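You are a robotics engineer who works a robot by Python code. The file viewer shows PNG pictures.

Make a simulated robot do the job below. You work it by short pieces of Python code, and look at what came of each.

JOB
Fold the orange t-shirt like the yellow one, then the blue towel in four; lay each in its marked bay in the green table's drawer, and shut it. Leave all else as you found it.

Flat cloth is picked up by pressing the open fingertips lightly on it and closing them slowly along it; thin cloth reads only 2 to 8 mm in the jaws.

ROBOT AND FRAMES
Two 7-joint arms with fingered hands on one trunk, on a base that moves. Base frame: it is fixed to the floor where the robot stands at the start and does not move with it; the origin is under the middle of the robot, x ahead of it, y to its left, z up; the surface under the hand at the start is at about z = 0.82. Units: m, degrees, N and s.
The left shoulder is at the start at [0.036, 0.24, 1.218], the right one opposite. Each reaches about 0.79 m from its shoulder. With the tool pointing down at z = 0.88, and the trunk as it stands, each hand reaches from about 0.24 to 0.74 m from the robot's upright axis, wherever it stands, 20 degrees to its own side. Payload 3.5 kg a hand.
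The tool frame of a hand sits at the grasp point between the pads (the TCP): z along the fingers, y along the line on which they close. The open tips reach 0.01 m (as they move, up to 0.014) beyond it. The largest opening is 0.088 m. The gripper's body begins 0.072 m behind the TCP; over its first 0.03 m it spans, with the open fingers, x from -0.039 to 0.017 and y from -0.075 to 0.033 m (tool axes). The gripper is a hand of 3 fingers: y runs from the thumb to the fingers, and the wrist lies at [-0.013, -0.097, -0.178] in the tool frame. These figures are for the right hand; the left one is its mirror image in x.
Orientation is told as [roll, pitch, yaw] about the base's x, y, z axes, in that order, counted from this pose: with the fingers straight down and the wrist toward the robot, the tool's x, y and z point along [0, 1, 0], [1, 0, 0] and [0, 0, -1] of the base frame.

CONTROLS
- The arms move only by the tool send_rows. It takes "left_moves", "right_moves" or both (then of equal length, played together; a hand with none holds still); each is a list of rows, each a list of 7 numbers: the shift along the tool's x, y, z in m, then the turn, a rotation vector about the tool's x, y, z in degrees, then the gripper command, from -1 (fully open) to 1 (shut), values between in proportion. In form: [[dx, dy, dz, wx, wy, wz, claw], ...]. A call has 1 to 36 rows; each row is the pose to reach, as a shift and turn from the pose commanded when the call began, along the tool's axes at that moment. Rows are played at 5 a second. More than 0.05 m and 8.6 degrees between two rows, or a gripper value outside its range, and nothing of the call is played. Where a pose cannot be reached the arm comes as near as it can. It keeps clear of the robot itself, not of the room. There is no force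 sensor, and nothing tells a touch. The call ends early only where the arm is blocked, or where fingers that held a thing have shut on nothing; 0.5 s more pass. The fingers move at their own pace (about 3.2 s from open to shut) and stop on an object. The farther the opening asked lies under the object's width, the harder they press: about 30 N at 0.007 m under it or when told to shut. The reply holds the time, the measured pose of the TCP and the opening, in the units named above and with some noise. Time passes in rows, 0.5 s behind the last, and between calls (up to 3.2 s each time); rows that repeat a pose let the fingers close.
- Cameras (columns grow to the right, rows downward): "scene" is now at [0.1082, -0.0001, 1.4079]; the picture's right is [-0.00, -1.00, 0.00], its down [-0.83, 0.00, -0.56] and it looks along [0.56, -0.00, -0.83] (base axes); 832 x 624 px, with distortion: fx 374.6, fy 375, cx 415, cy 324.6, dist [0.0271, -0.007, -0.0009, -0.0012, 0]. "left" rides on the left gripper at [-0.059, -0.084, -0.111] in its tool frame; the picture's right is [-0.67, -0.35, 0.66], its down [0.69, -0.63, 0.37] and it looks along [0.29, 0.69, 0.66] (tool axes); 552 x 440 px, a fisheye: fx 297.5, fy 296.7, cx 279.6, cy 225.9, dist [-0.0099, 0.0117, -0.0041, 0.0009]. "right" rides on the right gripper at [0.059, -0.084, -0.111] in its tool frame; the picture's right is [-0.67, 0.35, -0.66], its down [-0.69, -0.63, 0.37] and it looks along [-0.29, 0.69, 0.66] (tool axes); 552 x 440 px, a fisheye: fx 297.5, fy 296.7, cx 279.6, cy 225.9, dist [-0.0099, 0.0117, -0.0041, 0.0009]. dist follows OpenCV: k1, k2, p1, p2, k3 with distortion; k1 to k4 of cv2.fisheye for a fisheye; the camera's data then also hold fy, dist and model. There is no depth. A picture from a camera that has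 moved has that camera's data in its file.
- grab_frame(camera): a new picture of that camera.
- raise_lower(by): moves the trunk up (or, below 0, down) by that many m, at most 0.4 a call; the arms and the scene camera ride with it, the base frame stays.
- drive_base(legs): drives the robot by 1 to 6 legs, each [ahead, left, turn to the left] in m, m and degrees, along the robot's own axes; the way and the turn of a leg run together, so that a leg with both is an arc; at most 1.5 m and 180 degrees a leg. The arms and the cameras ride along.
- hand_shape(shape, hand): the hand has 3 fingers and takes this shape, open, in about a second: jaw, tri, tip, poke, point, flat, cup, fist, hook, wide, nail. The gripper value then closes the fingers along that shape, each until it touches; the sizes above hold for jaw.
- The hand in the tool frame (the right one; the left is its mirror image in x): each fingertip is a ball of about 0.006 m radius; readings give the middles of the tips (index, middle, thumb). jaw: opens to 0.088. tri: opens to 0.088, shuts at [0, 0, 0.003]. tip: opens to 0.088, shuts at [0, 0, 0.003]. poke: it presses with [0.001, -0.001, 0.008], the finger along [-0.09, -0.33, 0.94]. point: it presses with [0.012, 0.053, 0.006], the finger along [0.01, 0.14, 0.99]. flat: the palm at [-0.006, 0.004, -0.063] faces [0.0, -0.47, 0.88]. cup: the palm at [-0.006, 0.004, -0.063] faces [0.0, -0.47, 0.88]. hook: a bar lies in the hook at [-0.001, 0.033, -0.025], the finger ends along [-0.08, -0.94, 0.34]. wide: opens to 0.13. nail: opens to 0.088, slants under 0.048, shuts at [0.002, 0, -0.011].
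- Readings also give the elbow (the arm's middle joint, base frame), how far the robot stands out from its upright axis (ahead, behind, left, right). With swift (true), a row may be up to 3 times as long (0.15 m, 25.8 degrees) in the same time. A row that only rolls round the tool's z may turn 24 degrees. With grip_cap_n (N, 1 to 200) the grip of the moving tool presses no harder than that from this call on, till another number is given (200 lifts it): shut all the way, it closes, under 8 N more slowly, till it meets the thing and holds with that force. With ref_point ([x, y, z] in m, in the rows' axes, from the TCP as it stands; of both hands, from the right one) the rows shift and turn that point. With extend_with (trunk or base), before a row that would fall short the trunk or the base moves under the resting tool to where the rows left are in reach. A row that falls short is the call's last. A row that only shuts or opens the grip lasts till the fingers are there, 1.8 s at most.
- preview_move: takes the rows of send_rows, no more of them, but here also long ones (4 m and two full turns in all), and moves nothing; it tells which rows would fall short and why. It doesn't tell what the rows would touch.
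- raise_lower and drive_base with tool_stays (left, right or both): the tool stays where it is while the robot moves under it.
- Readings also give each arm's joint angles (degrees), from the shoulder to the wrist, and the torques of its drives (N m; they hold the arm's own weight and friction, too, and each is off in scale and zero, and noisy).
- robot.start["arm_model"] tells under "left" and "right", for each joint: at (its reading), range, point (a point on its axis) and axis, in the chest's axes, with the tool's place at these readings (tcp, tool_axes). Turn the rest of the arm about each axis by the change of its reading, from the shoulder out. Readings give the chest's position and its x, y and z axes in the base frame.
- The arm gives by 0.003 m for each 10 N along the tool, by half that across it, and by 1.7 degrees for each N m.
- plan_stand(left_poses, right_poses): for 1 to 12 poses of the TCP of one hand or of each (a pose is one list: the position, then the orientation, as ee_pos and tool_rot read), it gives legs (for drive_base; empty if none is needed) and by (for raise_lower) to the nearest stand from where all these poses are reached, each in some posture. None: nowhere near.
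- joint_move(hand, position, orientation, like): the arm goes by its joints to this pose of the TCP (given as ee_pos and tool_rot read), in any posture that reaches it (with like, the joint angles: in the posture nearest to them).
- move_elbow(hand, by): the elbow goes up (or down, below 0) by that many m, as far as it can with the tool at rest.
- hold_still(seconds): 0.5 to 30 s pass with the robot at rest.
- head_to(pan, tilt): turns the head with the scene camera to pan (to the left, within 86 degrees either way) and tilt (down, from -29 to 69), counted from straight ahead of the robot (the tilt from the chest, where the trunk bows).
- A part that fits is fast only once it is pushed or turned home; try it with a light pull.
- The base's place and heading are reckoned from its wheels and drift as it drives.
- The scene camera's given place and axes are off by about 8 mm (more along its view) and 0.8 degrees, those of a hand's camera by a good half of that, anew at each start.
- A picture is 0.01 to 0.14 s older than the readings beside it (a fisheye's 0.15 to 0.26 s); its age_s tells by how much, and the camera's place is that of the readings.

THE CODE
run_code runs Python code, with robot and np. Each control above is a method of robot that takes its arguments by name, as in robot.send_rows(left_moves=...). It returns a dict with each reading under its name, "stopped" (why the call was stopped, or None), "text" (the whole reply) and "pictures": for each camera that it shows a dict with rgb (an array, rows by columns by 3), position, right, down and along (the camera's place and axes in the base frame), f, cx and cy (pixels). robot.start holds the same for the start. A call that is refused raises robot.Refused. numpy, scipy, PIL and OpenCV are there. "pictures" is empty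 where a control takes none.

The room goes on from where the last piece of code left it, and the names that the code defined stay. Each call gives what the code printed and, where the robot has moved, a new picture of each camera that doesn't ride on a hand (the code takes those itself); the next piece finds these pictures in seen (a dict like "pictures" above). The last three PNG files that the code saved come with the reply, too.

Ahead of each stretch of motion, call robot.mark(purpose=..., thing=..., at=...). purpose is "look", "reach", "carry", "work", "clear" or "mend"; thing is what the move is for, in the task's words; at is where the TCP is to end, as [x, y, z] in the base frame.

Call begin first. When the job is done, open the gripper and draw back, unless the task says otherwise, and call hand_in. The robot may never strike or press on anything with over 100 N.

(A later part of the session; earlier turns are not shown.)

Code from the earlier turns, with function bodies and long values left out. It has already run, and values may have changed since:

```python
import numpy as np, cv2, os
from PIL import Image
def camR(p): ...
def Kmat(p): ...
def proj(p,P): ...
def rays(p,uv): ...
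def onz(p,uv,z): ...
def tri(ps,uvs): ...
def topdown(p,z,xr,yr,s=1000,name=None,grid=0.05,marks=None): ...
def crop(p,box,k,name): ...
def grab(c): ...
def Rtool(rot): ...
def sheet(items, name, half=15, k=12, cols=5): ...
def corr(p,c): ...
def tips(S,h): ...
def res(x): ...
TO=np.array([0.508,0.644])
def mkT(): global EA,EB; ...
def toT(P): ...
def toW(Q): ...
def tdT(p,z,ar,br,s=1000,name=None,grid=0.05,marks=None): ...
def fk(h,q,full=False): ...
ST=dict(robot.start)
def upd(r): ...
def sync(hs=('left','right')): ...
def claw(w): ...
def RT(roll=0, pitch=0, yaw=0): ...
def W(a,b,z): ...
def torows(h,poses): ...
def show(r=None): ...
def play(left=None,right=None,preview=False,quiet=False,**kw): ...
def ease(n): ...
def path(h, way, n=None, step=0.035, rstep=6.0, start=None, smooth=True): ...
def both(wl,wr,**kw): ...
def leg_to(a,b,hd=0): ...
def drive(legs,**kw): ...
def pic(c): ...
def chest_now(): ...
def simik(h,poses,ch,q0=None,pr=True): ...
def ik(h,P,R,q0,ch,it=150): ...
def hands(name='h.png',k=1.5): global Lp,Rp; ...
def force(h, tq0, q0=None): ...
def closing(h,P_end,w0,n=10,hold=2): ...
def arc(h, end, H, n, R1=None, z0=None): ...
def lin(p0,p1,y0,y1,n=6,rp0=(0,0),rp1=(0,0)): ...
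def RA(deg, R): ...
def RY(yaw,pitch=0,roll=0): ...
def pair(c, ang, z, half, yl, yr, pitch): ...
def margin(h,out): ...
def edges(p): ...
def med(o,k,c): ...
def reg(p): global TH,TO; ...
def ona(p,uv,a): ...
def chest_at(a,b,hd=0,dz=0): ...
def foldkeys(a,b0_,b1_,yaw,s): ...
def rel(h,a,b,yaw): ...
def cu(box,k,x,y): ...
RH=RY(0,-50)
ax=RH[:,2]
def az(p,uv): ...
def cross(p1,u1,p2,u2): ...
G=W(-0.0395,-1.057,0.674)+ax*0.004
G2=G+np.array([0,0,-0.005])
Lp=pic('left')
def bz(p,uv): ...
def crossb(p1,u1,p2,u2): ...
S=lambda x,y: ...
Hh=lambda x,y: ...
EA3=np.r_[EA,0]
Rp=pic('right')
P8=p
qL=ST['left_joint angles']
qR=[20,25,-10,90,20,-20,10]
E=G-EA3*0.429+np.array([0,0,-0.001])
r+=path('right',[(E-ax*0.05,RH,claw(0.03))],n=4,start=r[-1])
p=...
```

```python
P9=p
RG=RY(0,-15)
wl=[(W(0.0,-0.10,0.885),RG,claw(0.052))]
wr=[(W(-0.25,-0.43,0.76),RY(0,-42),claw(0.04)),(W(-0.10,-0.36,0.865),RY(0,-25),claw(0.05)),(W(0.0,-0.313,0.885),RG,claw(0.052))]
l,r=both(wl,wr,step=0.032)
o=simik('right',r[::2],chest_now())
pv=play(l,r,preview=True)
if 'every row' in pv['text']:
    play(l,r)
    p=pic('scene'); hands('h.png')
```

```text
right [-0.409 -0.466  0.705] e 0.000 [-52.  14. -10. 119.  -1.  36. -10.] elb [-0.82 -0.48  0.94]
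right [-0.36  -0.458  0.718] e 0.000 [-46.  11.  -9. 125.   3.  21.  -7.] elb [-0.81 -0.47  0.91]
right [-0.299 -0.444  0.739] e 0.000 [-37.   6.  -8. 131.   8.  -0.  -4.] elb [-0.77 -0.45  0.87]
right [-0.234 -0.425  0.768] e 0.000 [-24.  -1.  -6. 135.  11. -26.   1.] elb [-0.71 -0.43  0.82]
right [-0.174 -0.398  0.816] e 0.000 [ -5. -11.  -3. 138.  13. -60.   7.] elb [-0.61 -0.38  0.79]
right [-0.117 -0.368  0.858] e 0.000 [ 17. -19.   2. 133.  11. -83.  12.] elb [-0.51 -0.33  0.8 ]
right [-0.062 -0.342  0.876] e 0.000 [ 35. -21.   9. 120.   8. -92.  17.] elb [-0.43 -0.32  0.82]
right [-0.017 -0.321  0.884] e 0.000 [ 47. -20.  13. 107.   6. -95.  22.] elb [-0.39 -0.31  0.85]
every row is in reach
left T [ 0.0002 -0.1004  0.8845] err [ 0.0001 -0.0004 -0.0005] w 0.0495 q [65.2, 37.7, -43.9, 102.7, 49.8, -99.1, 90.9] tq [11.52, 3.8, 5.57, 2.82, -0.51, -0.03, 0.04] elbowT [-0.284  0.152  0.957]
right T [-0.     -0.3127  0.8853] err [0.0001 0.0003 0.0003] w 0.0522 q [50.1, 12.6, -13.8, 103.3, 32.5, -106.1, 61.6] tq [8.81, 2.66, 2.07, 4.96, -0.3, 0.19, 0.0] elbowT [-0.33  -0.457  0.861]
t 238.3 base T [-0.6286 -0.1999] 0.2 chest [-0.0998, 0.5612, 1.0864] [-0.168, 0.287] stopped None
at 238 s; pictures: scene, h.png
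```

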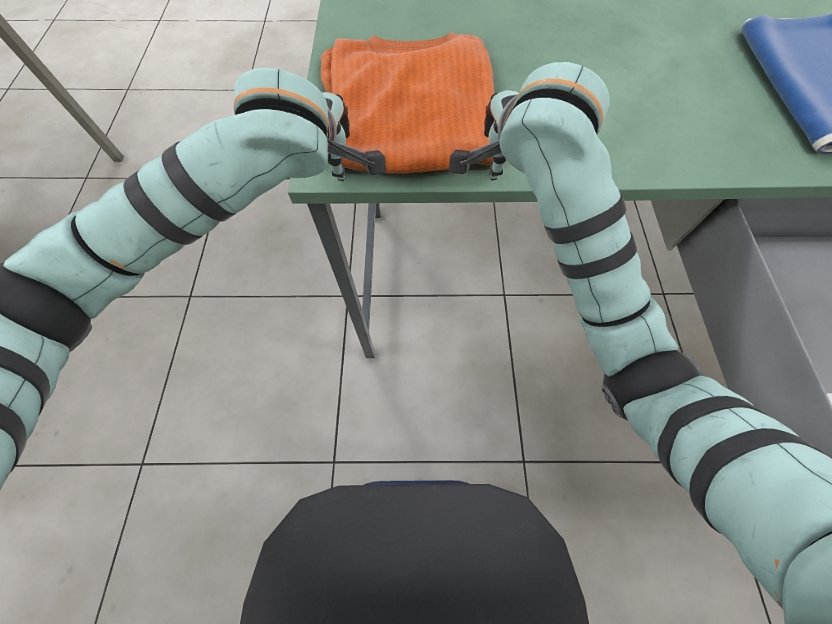

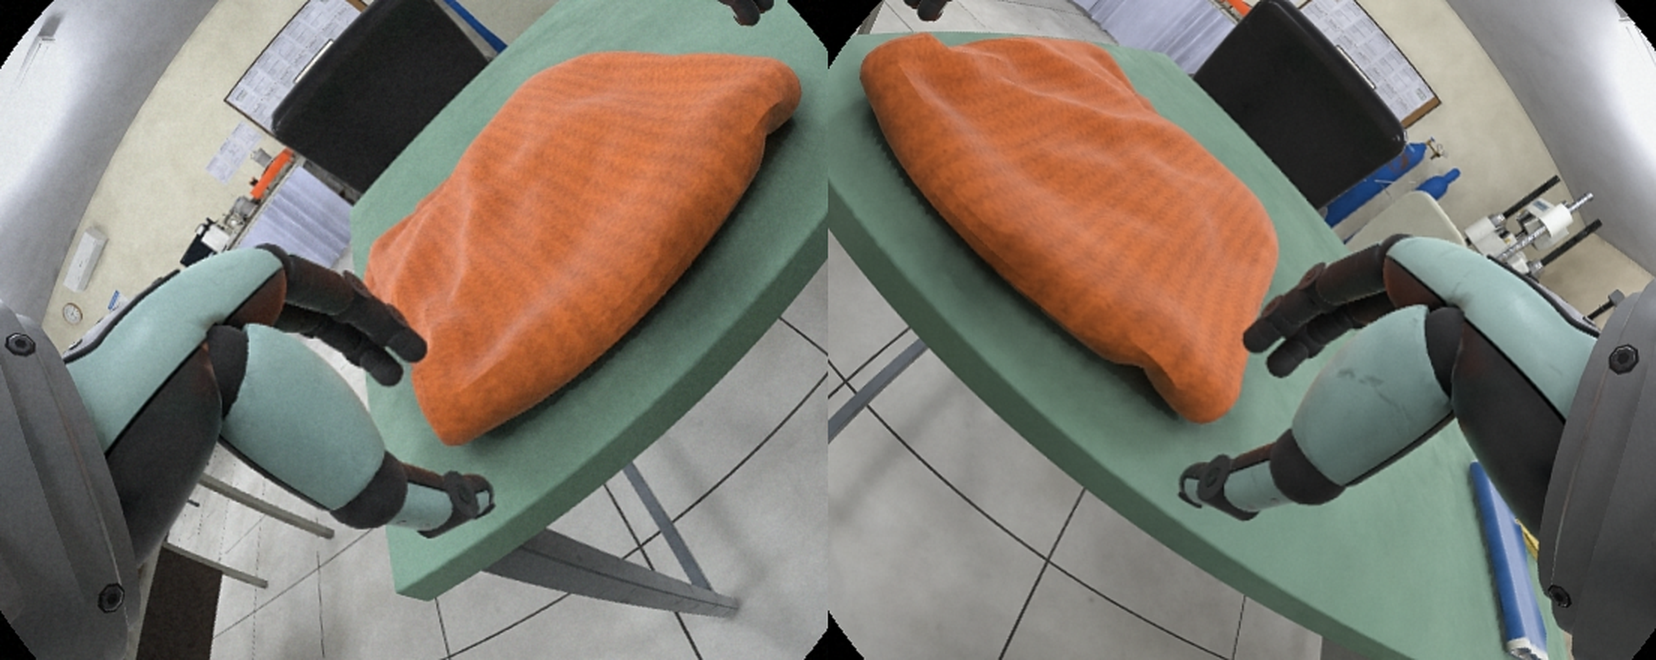

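```python
def omask(p):
    h=cv2.cvtColor(p['rgb'],cv2.COLOR_RGB2HSV); return ((h[...,0]<16)&(h[...,0]>2)&(h[...,1]>120)&(h[...,2]>50)).astype(np.uint8)
def hull(ps,A,B,Zz,mf=omask):
    X=toW(np.c_[A.ravel(),B.ravel(),Zz.ravel()]); c=np.zeros(len(X))
    for q in ps:
        uv=proj(q,X).round().astype(int); m=mf(q); ok=(uv[:,0]>=0)&(uv[:,1]>=0)&(uv[:,0]<m.shape[1])&(uv[:,1]<m.shape[0])
        v=np.ones(len(X)); v[ok]=m[uv[ok,1],uv[ok,0]]; c+=v
    return c.reshape(A.shape)
ims=[]
for b in(-0.085,-0.10,-0.2,-0.313,-0.325):
    Zz,A=np.meshgrid(np.arange(0.89,0.817,-0.0005),np.arange(0,0.14,0.0005),indexing='ij')
    c=hull([P9,Lp,Rp],A,np.full(A.shape,b),Zz); m=c==3
    print(b,'front a',A[m].min().round(3),'at z',Zz[m][A[m].argmin()].round(3),[ (a,Zz[m&(abs(A-a)<3e-4)].max().round(3)) for a in(0.05,0.06,0.08,0.1) if (m&(abs(A-a)<3e-4)).any()])
    ims.append((c/3*255).astype(np.uint8))
Image.fromarray(np.hstack(ims)).save('a.png')
A,B_=np.meshgrid(np.arange(0.2,-0.02,-0.0005),np.arange(0,-0.42,-0.0005),indexing='ij')
ims=[]
for z in(0.83,0.845):
    c=hull([P9,Lp,Rp],A,B_,np.full(A.shape,z)); m=c==3; ims.append((c/3*255).astype(np.uint8))
    print(z,[(a,B_[m&(abs(A-a)<3e-4)].max().round(3),B_[m&(abs(A-a)<3e-4)].min().round(3)) for a in(0.05,0.06,0.08)])
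Image.fromarray(np.hstack(ims)).save('b.png')
```

```text
-0.085 front a 0.03 at z 0.852 [(0.05, np.float64(0.863)), (0.06, np.float64(0.865)), (0.08, np.float64(0.856)), (0.1, np.float64(0.847))]
-0.1 front a 0.017 at z 0.862 [(0.05, np.float64(0.873)), (0.06, np.float64(0.869)), (0.08, np.float64(0.864)), (0.1, np.float64(0.87))]
-0.2 front a 0.0 at z 0.89 [(0.05, np.float64(0.89)), (0.06, np.float64(0.89)), (0.08, np.float64(0.89)), (0.1, np.float64(0.89))]
-0.313 front a 0.026 at z 0.854 [(0.05, np.float64(0.861)), (0.06, np.float64(0.861)), (0.08, np.float64(0.861)), (0.1, np.float64(0.861))]
-0.325 front a 0.036 at z 0.843 [(0.05, np.float64(0.853)), (0.06, np.float64(0.853)), (0.08, np.float64(0.854)), (0.1, np.float64(0.853))]
0.83 [(0.05, np.float64(-0.072), np.float64(-0.334)), (0.06, np.float64(-0.07), np.float64(-0.338)), (0.08, np.float64(-0.065), np.float64(-0.34))]
0.845 [(0.05, np.float64(-0.073), np.float64(-0.334)), (0.06, np.float64(-0.071), np.float64(-0.336)), (0.08, np.float64(-0.07), np.float64(-0.336))]
at 238 s; pictures: a.png, b.png
```

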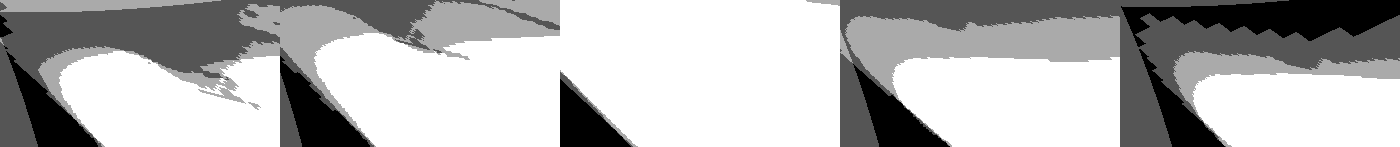

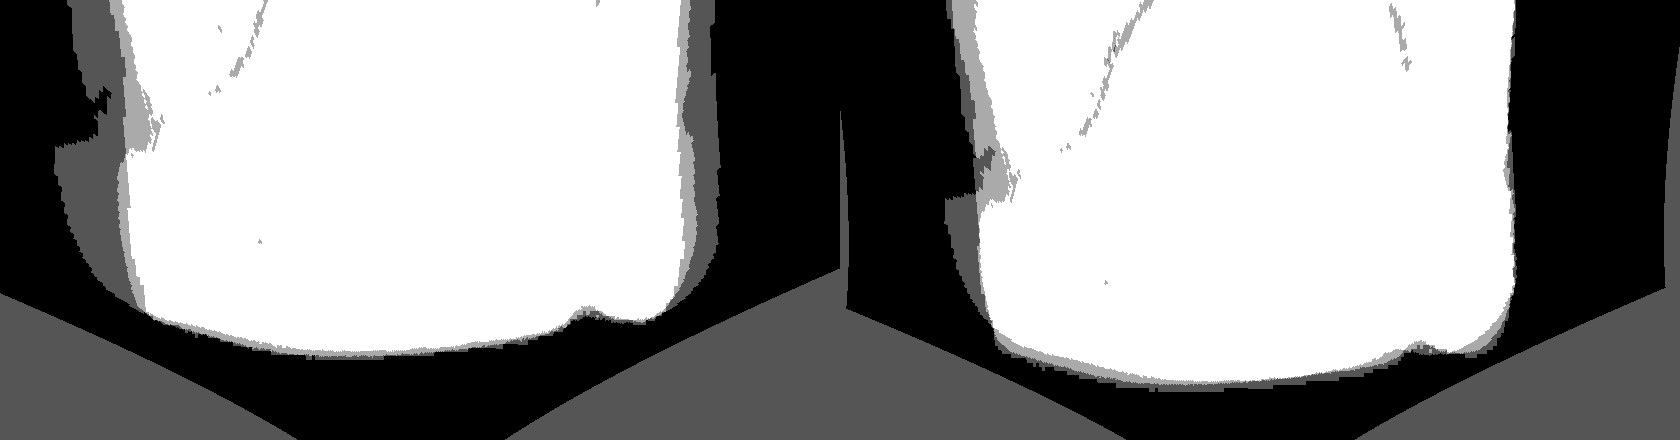

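```python
w0=0.048
gl=W(0.052,-0.099,0.8315); gr=W(0.055,-0.311,0.8315)
robot.mark(purpose='reach',thing='orange t-shirt (crease)',at=list(map(float,gr)))
l,r=both([(W(0.040,-0.099,0.872),RG,claw(w0)),(W(0.049,-0.099,0.85),RG,claw(w0)),(gl,RG,claw(w0))],[(W(0.043,-0.311,0.872),RG,claw(w0)),(W(0.052,-0.311,0.85),RG,claw(w0)),(gr,RG,claw(w0))],step=0.011)
play(l,r)
for h in('left','right'): print(h,toT(np.array(tips(ST,h))).round(4))
hands('h.png')
```

```text
left T [ 0.0503 -0.0994  0.8369] err [-0.0018 -0.      0.0054] w 0.0467 q [67.0, 33.9, -48.4, 85.0, 41.5, -80.9, 82.6] tq [7.66, 2.18, 2.01, 0.46, 0.39, -0.18, -0.09] elbowT [-0.277  0.13   0.956]
right T [ 0.0531 -0.3107  0.8383] err [-0.0018  0.0006  0.0068] w 0.0471 q [54.0, 14.9, -17.5, 84.7, 26.5, -85.9, 57.1] tq [5.34, 1.93, 1.26, 0.56, 0.21, -0.52, -0.14] elbowT [-0.315 -0.463  0.879]
t 240.3 base T [-0.6287 -0.2   ] 0.2 chest [-0.1049, 0.5622, 1.0876] [-0.168, 0.287] stopped None
left [[ 0.0804 -0.1047  0.8413]
 [ 0.0793 -0.091   0.8426]
 [ 0.0227 -0.0992  0.8271]]
right [[ 0.0826 -0.3064  0.8432]
 [ 0.0829 -0.32    0.8423]
 [ 0.0254 -0.3108  0.8281]]
at 240 s; pictures: scene, h.png
```

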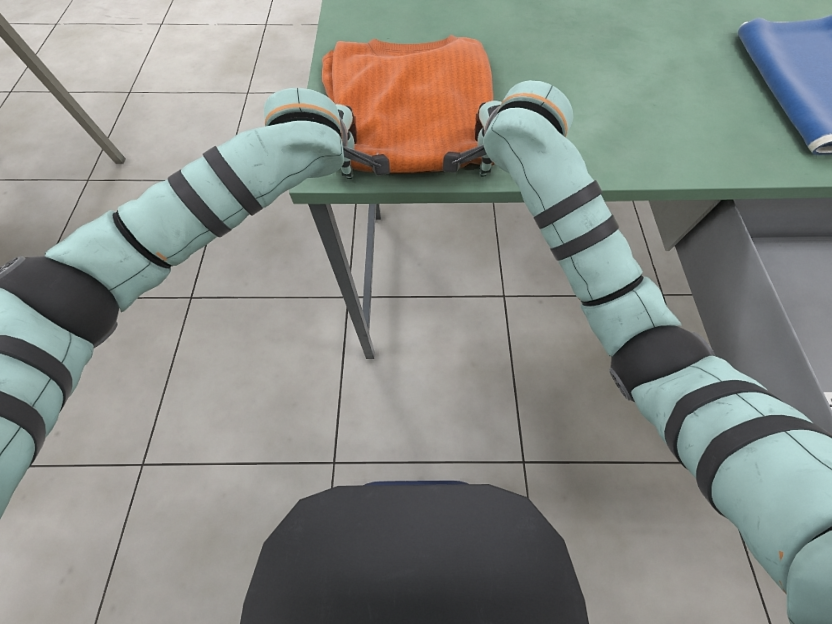

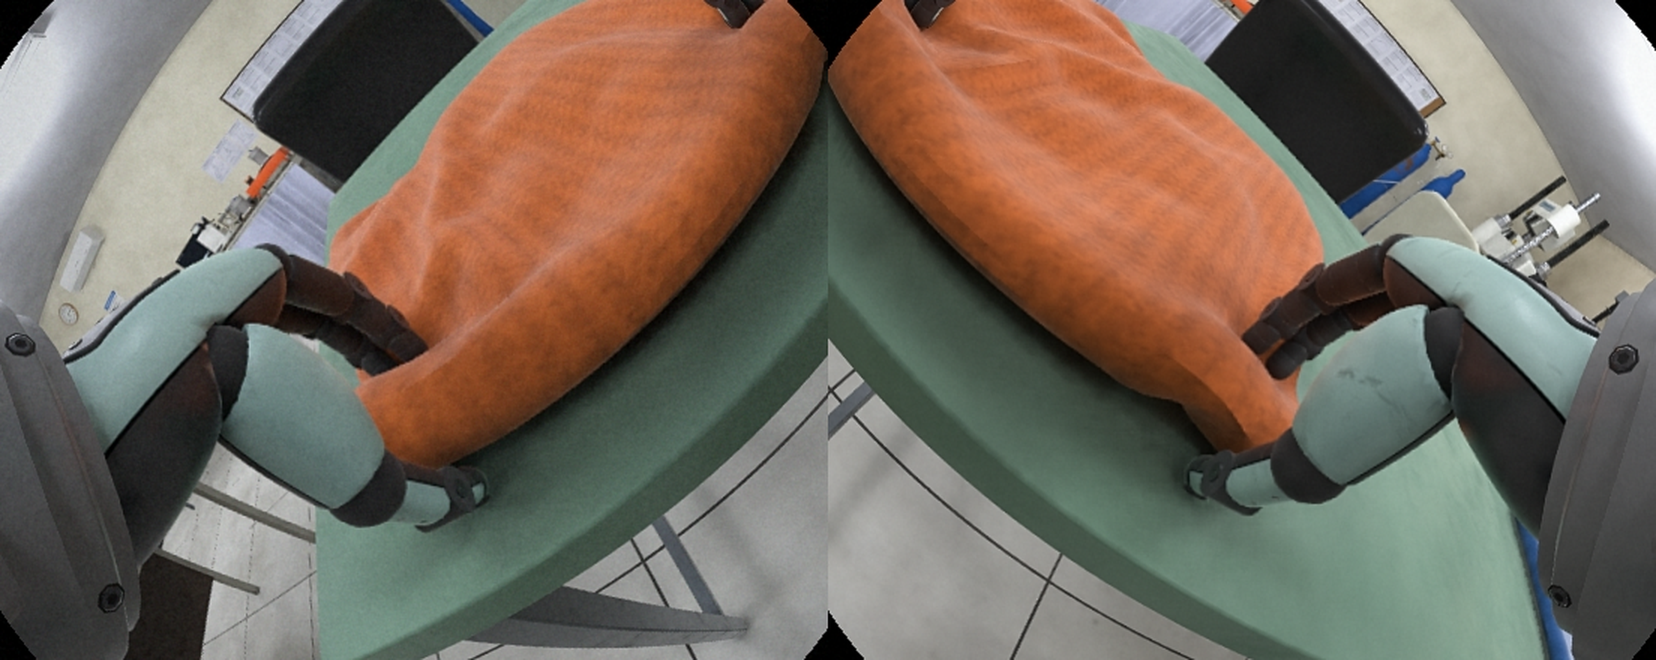

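```python
l=closing('left',W(0.066,-0.099,0.8315),w0,11); r=closing('right',W(0.069,-0.311,0.8315),w0,11)
play(l,r)
robot.mark(purpose='carry',thing='orange t-shirt',at=list(map(float,W(-0.35,-1.03,0.71))))
l,r=both([(W(0.064,-0.097,0.90),RY(0,-18))],[(W(0.064,-0.313,0.90),RY(0,-18))],step=0.014)
play(l,r)
hands('h.png')
```

```text
left T [ 0.065  -0.0998  0.8336] err [-0.0011 -0.0006  0.0021] w 0.009 q [68.2, 32.9, -48.6, 81.2, 40.6, -78.0, 80.8] tq [10.25, 3.56, 3.68, 1.36, -0.02, -0.2, -0.04] elbowT [-0.272  0.124  0.958]
right T [ 0.0684 -0.3112  0.8345] err [-0.0006 -0.0001  0.003 ] w 0.0101 q [55.7, 15.2, -17.9, 80.9, 25.5, -82.6, 56.3] tq [8.03, 2.71, 2.14, 3.13, 0.11, -0.17, 0.01] elbowT [-0.308 -0.461  0.885]
t 243.4 base T [-0.6286 -0.1999] 0.2 chest [-0.1022, 0.5613, 1.0871] [-0.168, 0.287] stopped None
left T [ 0.0643 -0.0971  0.9001] err [ 0.0003 -0.0002  0.0001] w 0.0071 q [71.3, 35.4, -44.2, 87.8, 45.9, -86.7, 81.5] tq [13.66, 3.39, 5.55, 2.48, -0.48, -0.01, 0.02] elbowT [-0.266  0.131  0.979]
right T [ 0.0642 -0.3129  0.8999] err [ 0.0003  0.     -0.0001] w 0.0097 q [58.7, 15.6, -14.7, 88.5, 29.9, -92.8, 57.6] tq [10.56, 3.21, 3.07, 4.98, -0.27, 0.15, 0.05] elbowT [-0.296 -0.46   0.898]
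t 245.0 base T [-0.6286 -0.1999] 0.2 chest [-0.0994, 0.5609, 1.0864] [-0.168, 0.287] stopped None
at 245 s; pictures: scene, h.png
```

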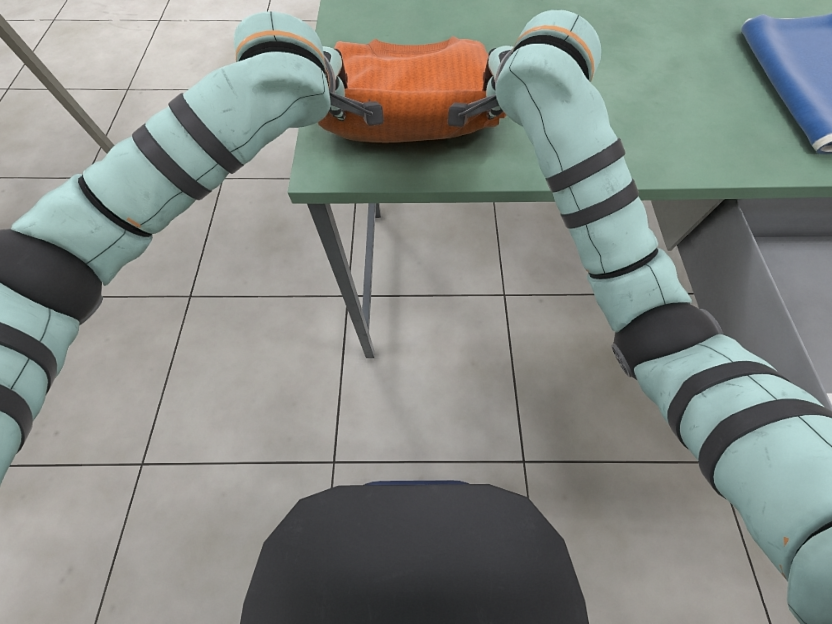

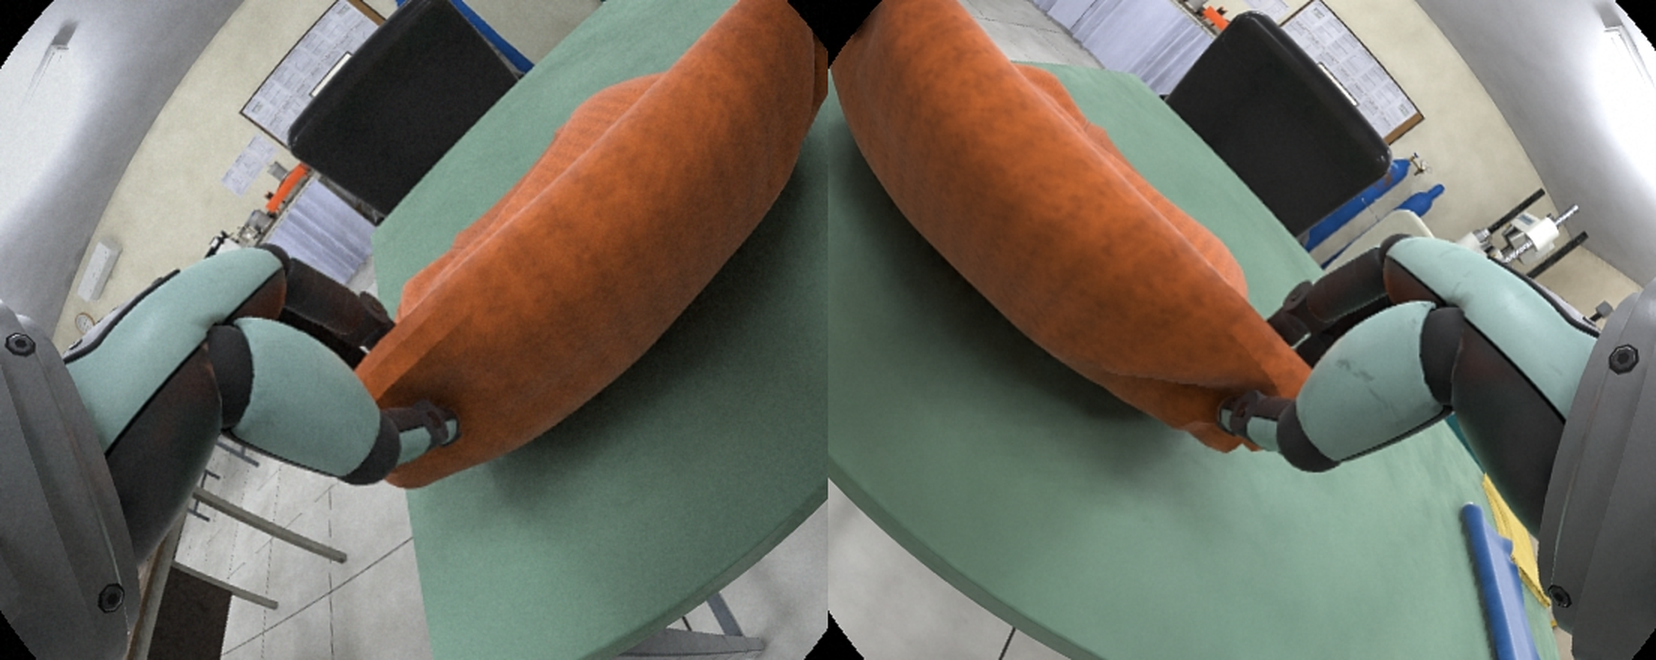

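```python
def two(a,bc,z,half,pitch): return (W(a,bc+half,z),RY(0,pitch)),(W(a,bc-half,z),RY(0,pitch))
ws=[two(0.085,-0.205,1.0,0.110,-24),two(0.095,-0.205,1.10,0.111,-27),two(0.09,-0.205,1.185,0.111,-27)]
l,r=both([w[0] for w in ws],[w[1] for w in ws],step=0.02)
pv=play(l,r,preview=True)
if 'every row' in pv['text']:
    play(l,r)
    hands('h.png')
```

```text
every row is in reach
left T [ 0.0905 -0.0936  1.1854] err [0.0006 0.0003 0.0004] w 0.0071 q [100.2, 36.1, -34.1, 73.6, 62.0, -99.3, 71.6] tq [14.0, 4.87, 5.01, 1.72, -0.52, -0.09, 0.01] elbowT [-0.235  0.091  1.13 ]
right T [ 0.09   -0.3161  1.1856] err [ 0.     -0.0001  0.0006] w 0.008 q [93.0, 17.7, -2.6, 74.4, 40.4, -109.4, 54.2] tq [12.21, 4.79, 2.59, 3.66, -0.37, 0.12, 0.05] elbowT [-0.228 -0.421  1.073]
t 249.0 base T [-0.6286 -0.1999] 0.2 chest [-0.0993, 0.5609, 1.0869] [-0.168, 0.287] stopped None
at 249 s; pictures: scene, h.png
```

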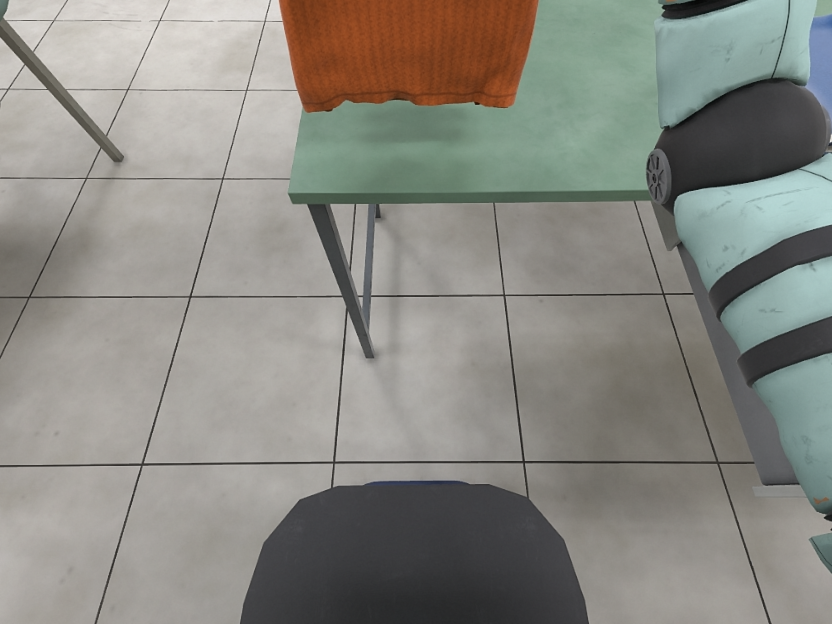

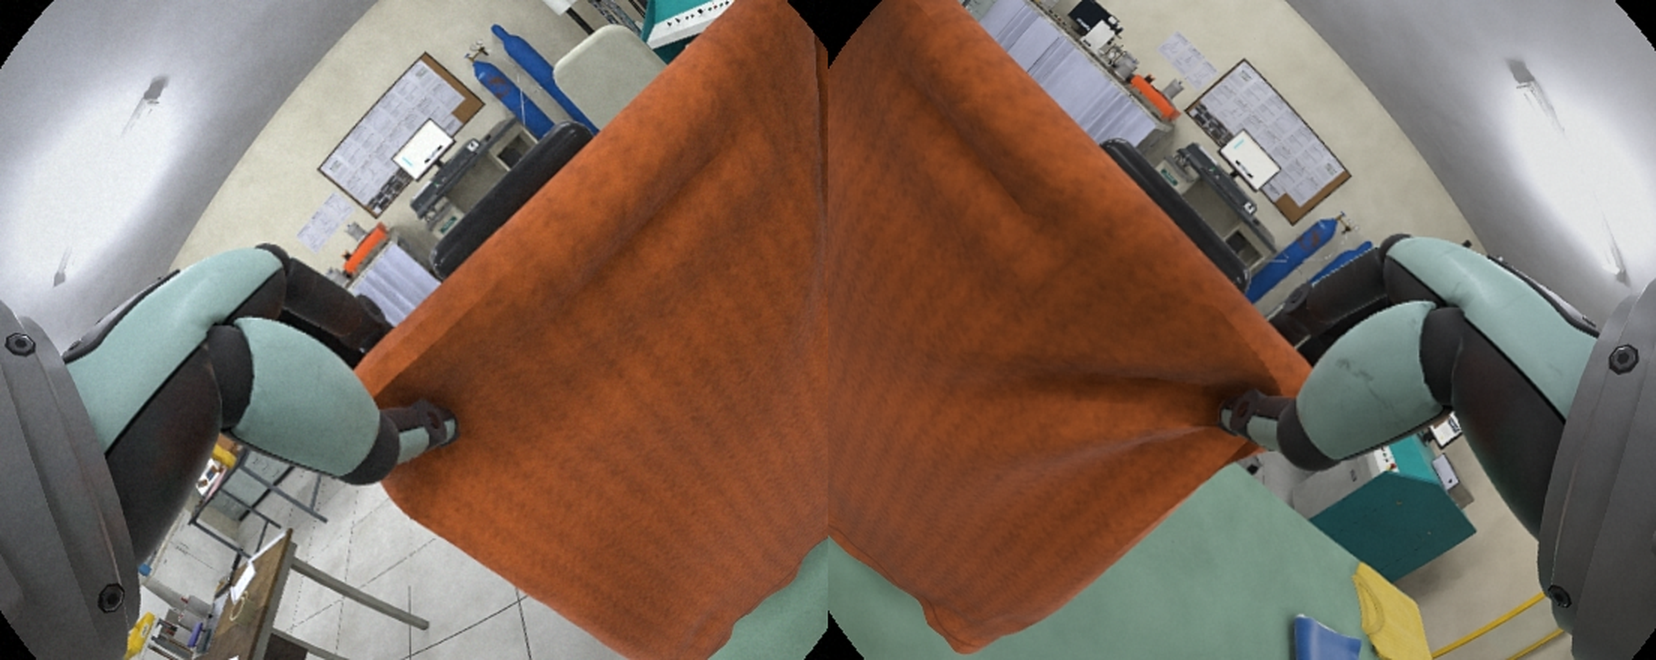

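```python
p=pic('scene')
X,e=tri([p,Rp],[(512,106),((965-828)/1.5,652/1.5)]); print(toT(X),e)
print(ona(p,[(305,110),(513,107),(410,102)],toT(X)[0,0]).round(3))
lg=leg_to(-0.725,-0.925,0); print(lg)
drive([lg])
p=pic('scene'); reg(p); show(); hands('h.png')
```

```text
[[ 0.0701 -0.3401  0.9035]] [0.0019137917397219174, 0.001913791739721998]
[[ 0.07  -0.046  0.9  ]
 [ 0.07  -0.344  0.902]
 [ 0.07  -0.197  0.911]]
[-0.09786651685510327, -0.7248567412572784, -0.2317534004144886]
left T [-0.0029 -0.8178  1.1848] err [0. 0. 0.] w 0.0071 q [100.2, 36.1, -34.1, 73.6, 62.0, -99.3, 71.6] tq [14.77, 4.44, 4.9, 1.81, -0.5, -0.07, 0.07] elbowT [-0.327 -0.633  1.13 ]
right T [-0.0043 -1.0402  1.1861] err [0. 0. 0.] w 0.008 q [93.1, 17.7, -2.6, 74.3, 40.4, -109.4, 54.2] tq [11.79, 5.43, 2.72, 4.25, -0.36, 0.09, 0.06] elbowT [-0.323 -1.145  1.073]
t 253.7 base T [-0.7216 -0.9203] 0.0 chest [-0.3309, -0.1292, 1.0869] [-0.168, 0.287] stopped None
reg [0.0012 0.025 ] 0.16 n 43 1
left T [-0.0045 -0.8422  1.1848] err [0. 0. 0.] w 0.0071 q [100.2, 36.1, -34.1, 73.6, 62.0, -99.3, 71.6] tq [14.77, 4.44, 4.9, 1.81, -0.5, -0.07, 0.07] elbowT [-0.328 -0.657  1.13 ]
right T [-0.0065 -1.0646  1.1861] err [0. 0. 0.] w 0.008 q [93.1, 17.7, -2.6, 74.3, 40.4, -109.4, 54.2] tq [11.79, 5.43, 2.72, 4.25, -0.36, 0.09, 0.06] elbowT [-0.325 -1.168  1.073]
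t 253.7 base T [-0.7234 -0.9427] -0.1 chest [-0.3309, -0.1292, 1.0869] [-0.168, 0.287] stopped None
at 254 s; pictures: scene, h.png
```

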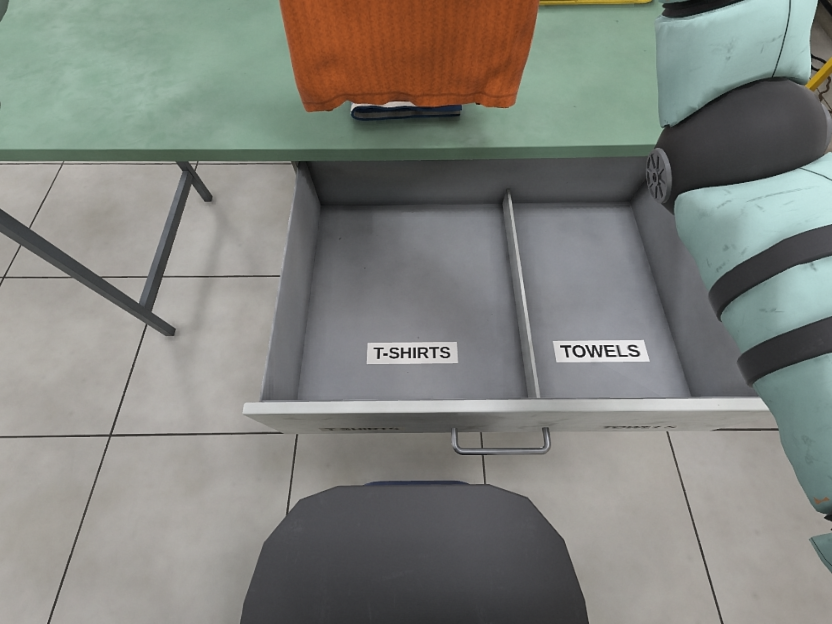

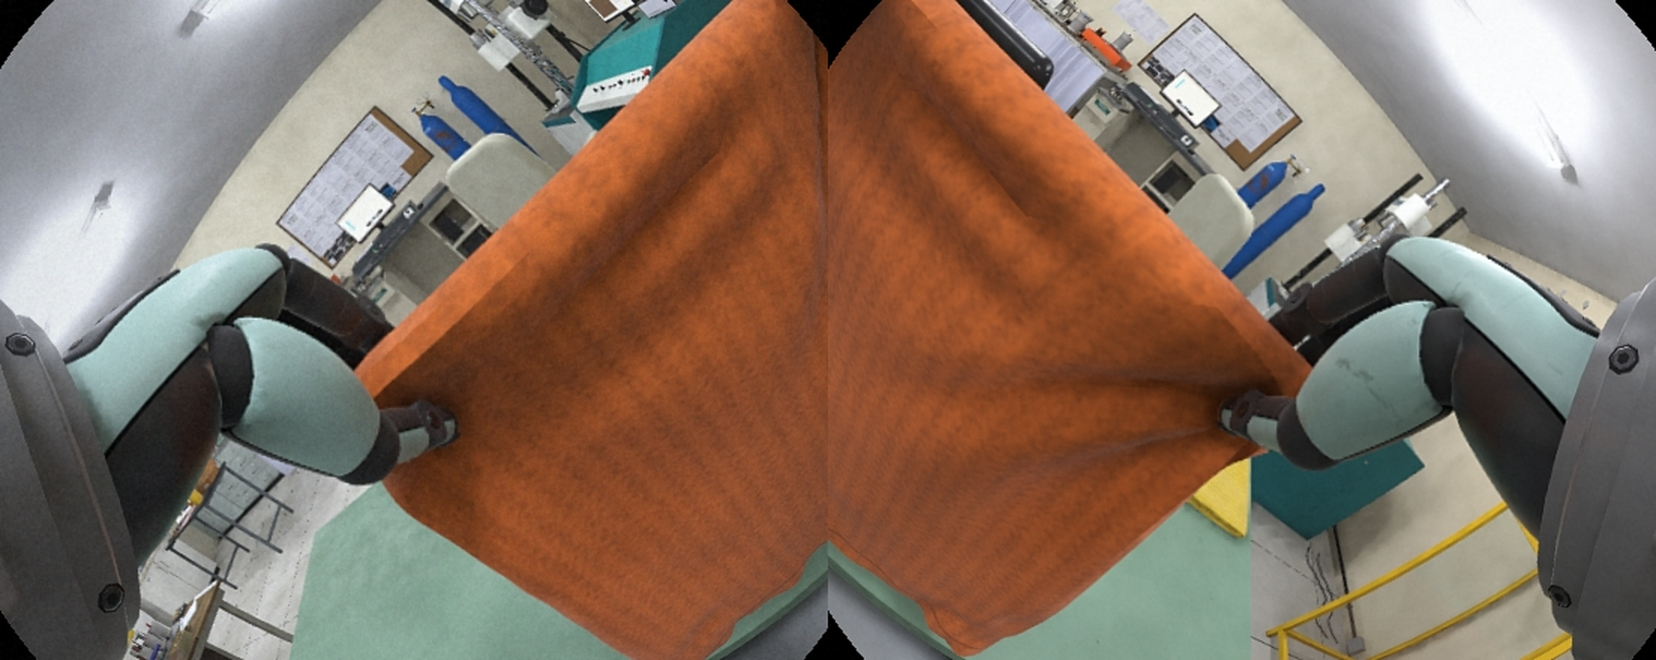

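```python
def dchk(p,uvL,uvD):
    print('front-left corner',toT(onz(p,[uvL],0.785)).round(4),'divider back foot',toT(onz(p,[uvD],0.636)).round(4))
crop(p,(230,150,630,470),3,'c1.png')
dchk(p,(246,403),(503,205))
hb=ona(p,[(454,430),(547,428)],-0.438); print(hb.round(4), hb[:,1].mean())
TO=TO+EB*(hb[:,1].mean()+1.0577); mkT()
dchk(p,(246,403),(503,205)); show()
print('bay',toT(onz(p,[(321,206),(503,205),(301,395),(526,395)],0.636)).round(3))
print('front inner',toT(onz(p,[(300,402),(700,398)],0.785)).round(3),'table edge',toT(onz(p,[(300,149),(600,146)],0.817)).round(3))
print('hem',ona(p,[(305,110),(513,107)],-0.025).round(3))
```

```text
front-left corner [[-0.4195 -0.7331  0.785 ]] divider back foot [[ 0.038  -1.1416  0.636 ]]
[[-0.438  -1.007   0.6709]
 [-0.438  -1.1462  0.6804]] -1.0765976481087973
front-left corner [[-0.4195 -0.7142  0.785 ]] divider back foot [[ 0.038  -1.1227  0.636 ]]
left T [-0.0045 -0.8233  1.1848] err [0. 0. 0.] w 0.0071 q [100.2, 36.1, -34.1, 73.6, 62.0, -99.3, 71.6] tq [14.77, 4.44, 4.9, 1.81, -0.5, -0.07, 0.07] elbowT [-0.328 -0.638  1.13 ]
right T [-0.0065 -1.0458  1.1861] err [0. 0. 0.] w 0.008 q [93.1, 17.7, -2.6, 74.3, 40.4, -109.4, 54.2] tq [11.79, 5.43, 2.72, 4.25, -0.36, 0.09, 0.06] elbowT [-0.325 -1.149  1.073]
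t 253.7 base T [-0.7234 -0.9239] -0.1 chest [-0.3309, -0.1292, 1.0869] [-0.168, 0.287] stopped None
bay [[ 0.041 -0.732  0.636]
 [ 0.038 -1.123  0.636]
 [-0.371 -0.736  0.636]
 [-0.376 -1.116  0.636]]
front inner [[-0.419 -0.782  0.785]
 [-0.42  -1.29   0.785]] table edge [[-0.005 -0.744  0.817]
 [-0.006 -1.24   0.817]]
hem [[-0.025 -0.776  0.899]
 [-0.025 -1.074  0.901]]
at 254 s; pictures: c1.png
```

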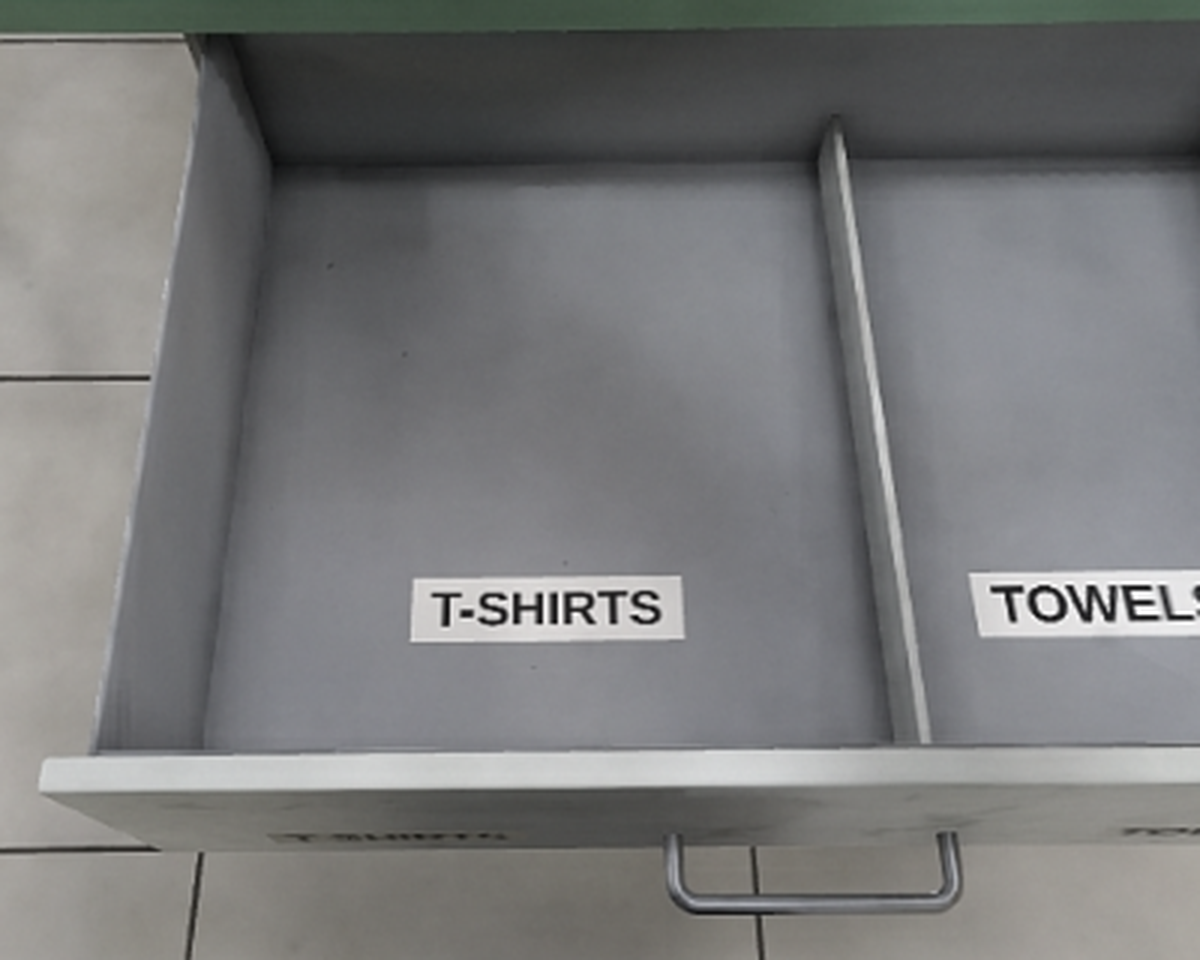

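```python
bc=-0.931; hf=0.111
def go2(ws,**kw): return both([w[0] for w in ws],[w[1] for w in ws],**kw)
def clear(h,poses,q0=None):
    # least distance of hand camera, wrist and forearm to the drawer's front wall (top edge at a=-0.428, z=0.785)
    o=simik(h,poses,chest_now(),q0=q0,pr=False); s=1 if h=='right' else -1
    def d(X): return np.hypot(X[...,0]+0.428,np.maximum(X[...,2]-0.785,0))-0.009
    for (P,R,*_),(q,e,pts) in zip(poses,o):
        cam=toT(P+R@np.array([0.059*s,-0.084,-0.111]))[0]; bod=toT(P+R@np.array([0,-0.075,-0.09]))[0]; th=toT(P+R@np.array([0,-0.055,-0.05]))[0]
        fa=pts[3]+np.linspace(0,1,20)[:,None]*(pts[5]-pts[3])
        print(h,toT(P)[0].round(3),'e%.3f'%e,q.round(0),'cam %.3f body %.3f thumb %.3f forearm %.3f'%(d(cam)-0.025,d(bod),d(th),d(fa).min()-0.05),'elb',pts[3].round(2))
ws=[two(-0.052,bc,1.165,hf,-26),two(-0.062,bc,1.11,hf,-25),two(-0.058,bc,1.04,hf,-24),two(-0.045,bc,0.975,hf,-22)]
l,r=go2(ws,step=0.02)
ws2=[two(-0.05,bc,0.94,hf,-22),two(-0.095,bc,0.892,hf,-20),two(-0.17,bc,0.827,hf,-15),two(-0.245,bc,0.765,hf,-8),two(-0.30,bc,0.72,hf,0),two(-0.325,bc,0.695,hf,5)]
clear('right',r[::3]+[w[1] for w in ws2]); clear('left',l[::3]+[w[0] for w in ws2])
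pv=play(l,r,preview=True)
if 'every row' in pv['text']:
    play(l,r)
    p=pic('scene'); hands('h.png')
```

```text
right [-0.02  -1.045  1.184] e0.000 [  91.   17.   -2.   78.   41. -113.   56.] cam 0.506 body 0.528 thumb 0.528 forearm 0.237 elb [-0.32 -1.15  1.06]
right [-0.056 -1.042  1.155] e0.000 [  85.   13.    0.   91.   43. -123.   60.] cam 0.466 body 0.487 thumb 0.485 forearm 0.197 elb [-0.33 -1.14  1.02]
right [-0.061 -1.042  1.083] e0.000 [  74.   12.   -4.   98.   40. -119.   60.] cam 0.404 body 0.427 thumb 0.427 forearm 0.138 elb [-0.35 -1.15  0.97]
right [-0.055 -1.042  1.017] e0.000 [  66.   14.   -8.   98.   36. -110.   59.] cam 0.359 body 0.383 thumb 0.388 forearm 0.097 elb [-0.37 -1.17  0.93]
right [-0.045 -1.042  0.975] e0.000 [  63.   15.  -11.   95.   33. -103.   59.] cam 0.337 body 0.363 thumb 0.371 forearm 0.080 elb [-0.38 -1.18  0.91]
right [-0.05  -1.042  0.94 ] e0.000 [ 58.  15. -13.  96.  30. -98.  59.] cam 0.310 body 0.337 thumb 0.348 forearm 0.057 elb [-0.39 -1.19  0.9 ]
right [-0.095 -1.042  0.892] e0.000 [  49.   14.  -16.  105.   28. -100.   61.] cam 0.249 body 0.276 thumb 0.288 forearm 0.013 elb [-0.43 -1.2   0.86]
right [-0.17  -1.042  0.827] e0.000 [  35.   13.  -20.  116.   26. -104.   64.] cam 0.161 body 0.187 thumb 0.197 forearm 0.008 elb [-0.5  -1.2   0.81]
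right [-0.245 -1.042  0.765] e0.000 [  22.   13.  -25.  123.   24. -105.   66.] cam 0.081 body 0.104 thumb 0.115 forearm 0.023 elb [-0.56 -1.21  0.79]
right [-0.3   -1.042  0.72 ] e0.000 [  14.   12.  -28.  125.   25. -108.   67.] cam 0.030 body 0.050 thumb 0.064 forearm 0.025 elb [-0.61 -1.21  0.78]
right [-0.325 -1.042  0.695] e0.000 [  11.   12.  -28.  124.   27. -109.   67.] cam 0.006 body 0.028 thumb 0.044 forearm 0.019 elb [-0.63 -1.21  0.78]
left [-0.018 -0.822  1.183] e0.000 [  99.   37.  -34.   78.   63. -103.   74.] cam 0.506 body 0.528 thumb 0.528 forearm 0.294 elb [-0.33 -0.63  1.12]
left [-0.055 -0.82   1.156] e0.000 [  93.   40.  -33.   91.   68. -112.   84.] cam 0.467 body 0.488 thumb 0.486 forearm 0.271 elb [-0.33 -0.61  1.1 ]
left [-0.061 -0.82   1.084] e0.000 [  84.   41.  -35.   98.   63. -108.   87.] cam 0.405 body 0.427 thumb 0.428 forearm 0.226 elb [-0.34 -0.59  1.06]
left [-0.055 -0.82   1.017] e0.000 [  78.   40.  -39.   98.   56. -102.   86.] cam 0.359 body 0.383 thumb 0.388 forearm 0.190 elb [-0.35 -0.58  1.02]
left [-0.045 -0.82   0.975] e0.000 [ 75.  39. -41.  96.  51. -96.  85.] cam 0.337 body 0.363 thumb 0.371 forearm 0.172 elb [-0.35 -0.58  1.  ]
left [-0.05 -0.82  0.94] e0.000 [ 71.  39. -43.  97.  46. -93.  86.] cam 0.310 body 0.337 thumb 0.348 forearm 0.152 elb [-0.36 -0.58  0.99]
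left [-0.095 -0.82   0.892] e0.000 [ 63.  40. -44. 106.  44. -97.  92.] cam 0.249 body 0.276 thumb 0.288 forearm 0.116 elb [-0.38 -0.56  0.95]
left [-0.17  -0.82   0.827] e0.000 [  53.   40.  -47.  117.   42. -104.  100.] cam 0.161 body 0.187 thumb 0.197 forearm 0.069 elb [-0.42 -0.55  0.91]
left [-0.245 -0.82   0.765] e0.000 [  43.   40.  -52.  124.   41. -109.  105.] cam 0.081 body 0.104 thumb 0.115 forearm 0.040 elb [-0.46 -0.54  0.88]
left [-0.3  -0.82  0.72] e0.000 [  37.   39.  -55.  125.   43. -111.  107.] cam 0.030 body 0.050 thumb 0.064 forearm 0.033 elb [-0.49 -0.54  0.86]
left [-0.325 -0.82   0.695] e0.000 [  35.   38.  -56.  124.   44. -110.  108.] cam 0.006 body 0.028 thumb 0.044 forearm 0.027 elb [-0.5  -0.54  0.85]
every row is in reach
left T [-0.045  -0.8217  0.9746] err [-0.0003 -0.0016 -0.0004] w 0.0069 q [74.4, 38.8, -40.6, 96.0, 50.4, -95.7, 84.9] tq [13.59, 3.77, 5.8, 2.02, -0.65, -0.08, 0.05] elbowT [-0.356 -0.585  1.004]
right T [-0.046  -1.0429  0.9748] err [-0.0011 -0.0007 -0.0002] w 0.0078 q [62.3, 14.2, -10.2, 95.9, 32.7, -102.8, 57.9] tq [10.47, 3.03, 2.92, 4.71, -0.33, 0.14, 0.05] elbowT [-0.383 -1.178  0.913]
t 258.3 base T [-0.7235 -0.9237] -0.1 chest [-0.3319, -0.1299, 1.0871] [-0.168, 0.287] stopped None
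at 258 s; pictures: scene, h.png
```

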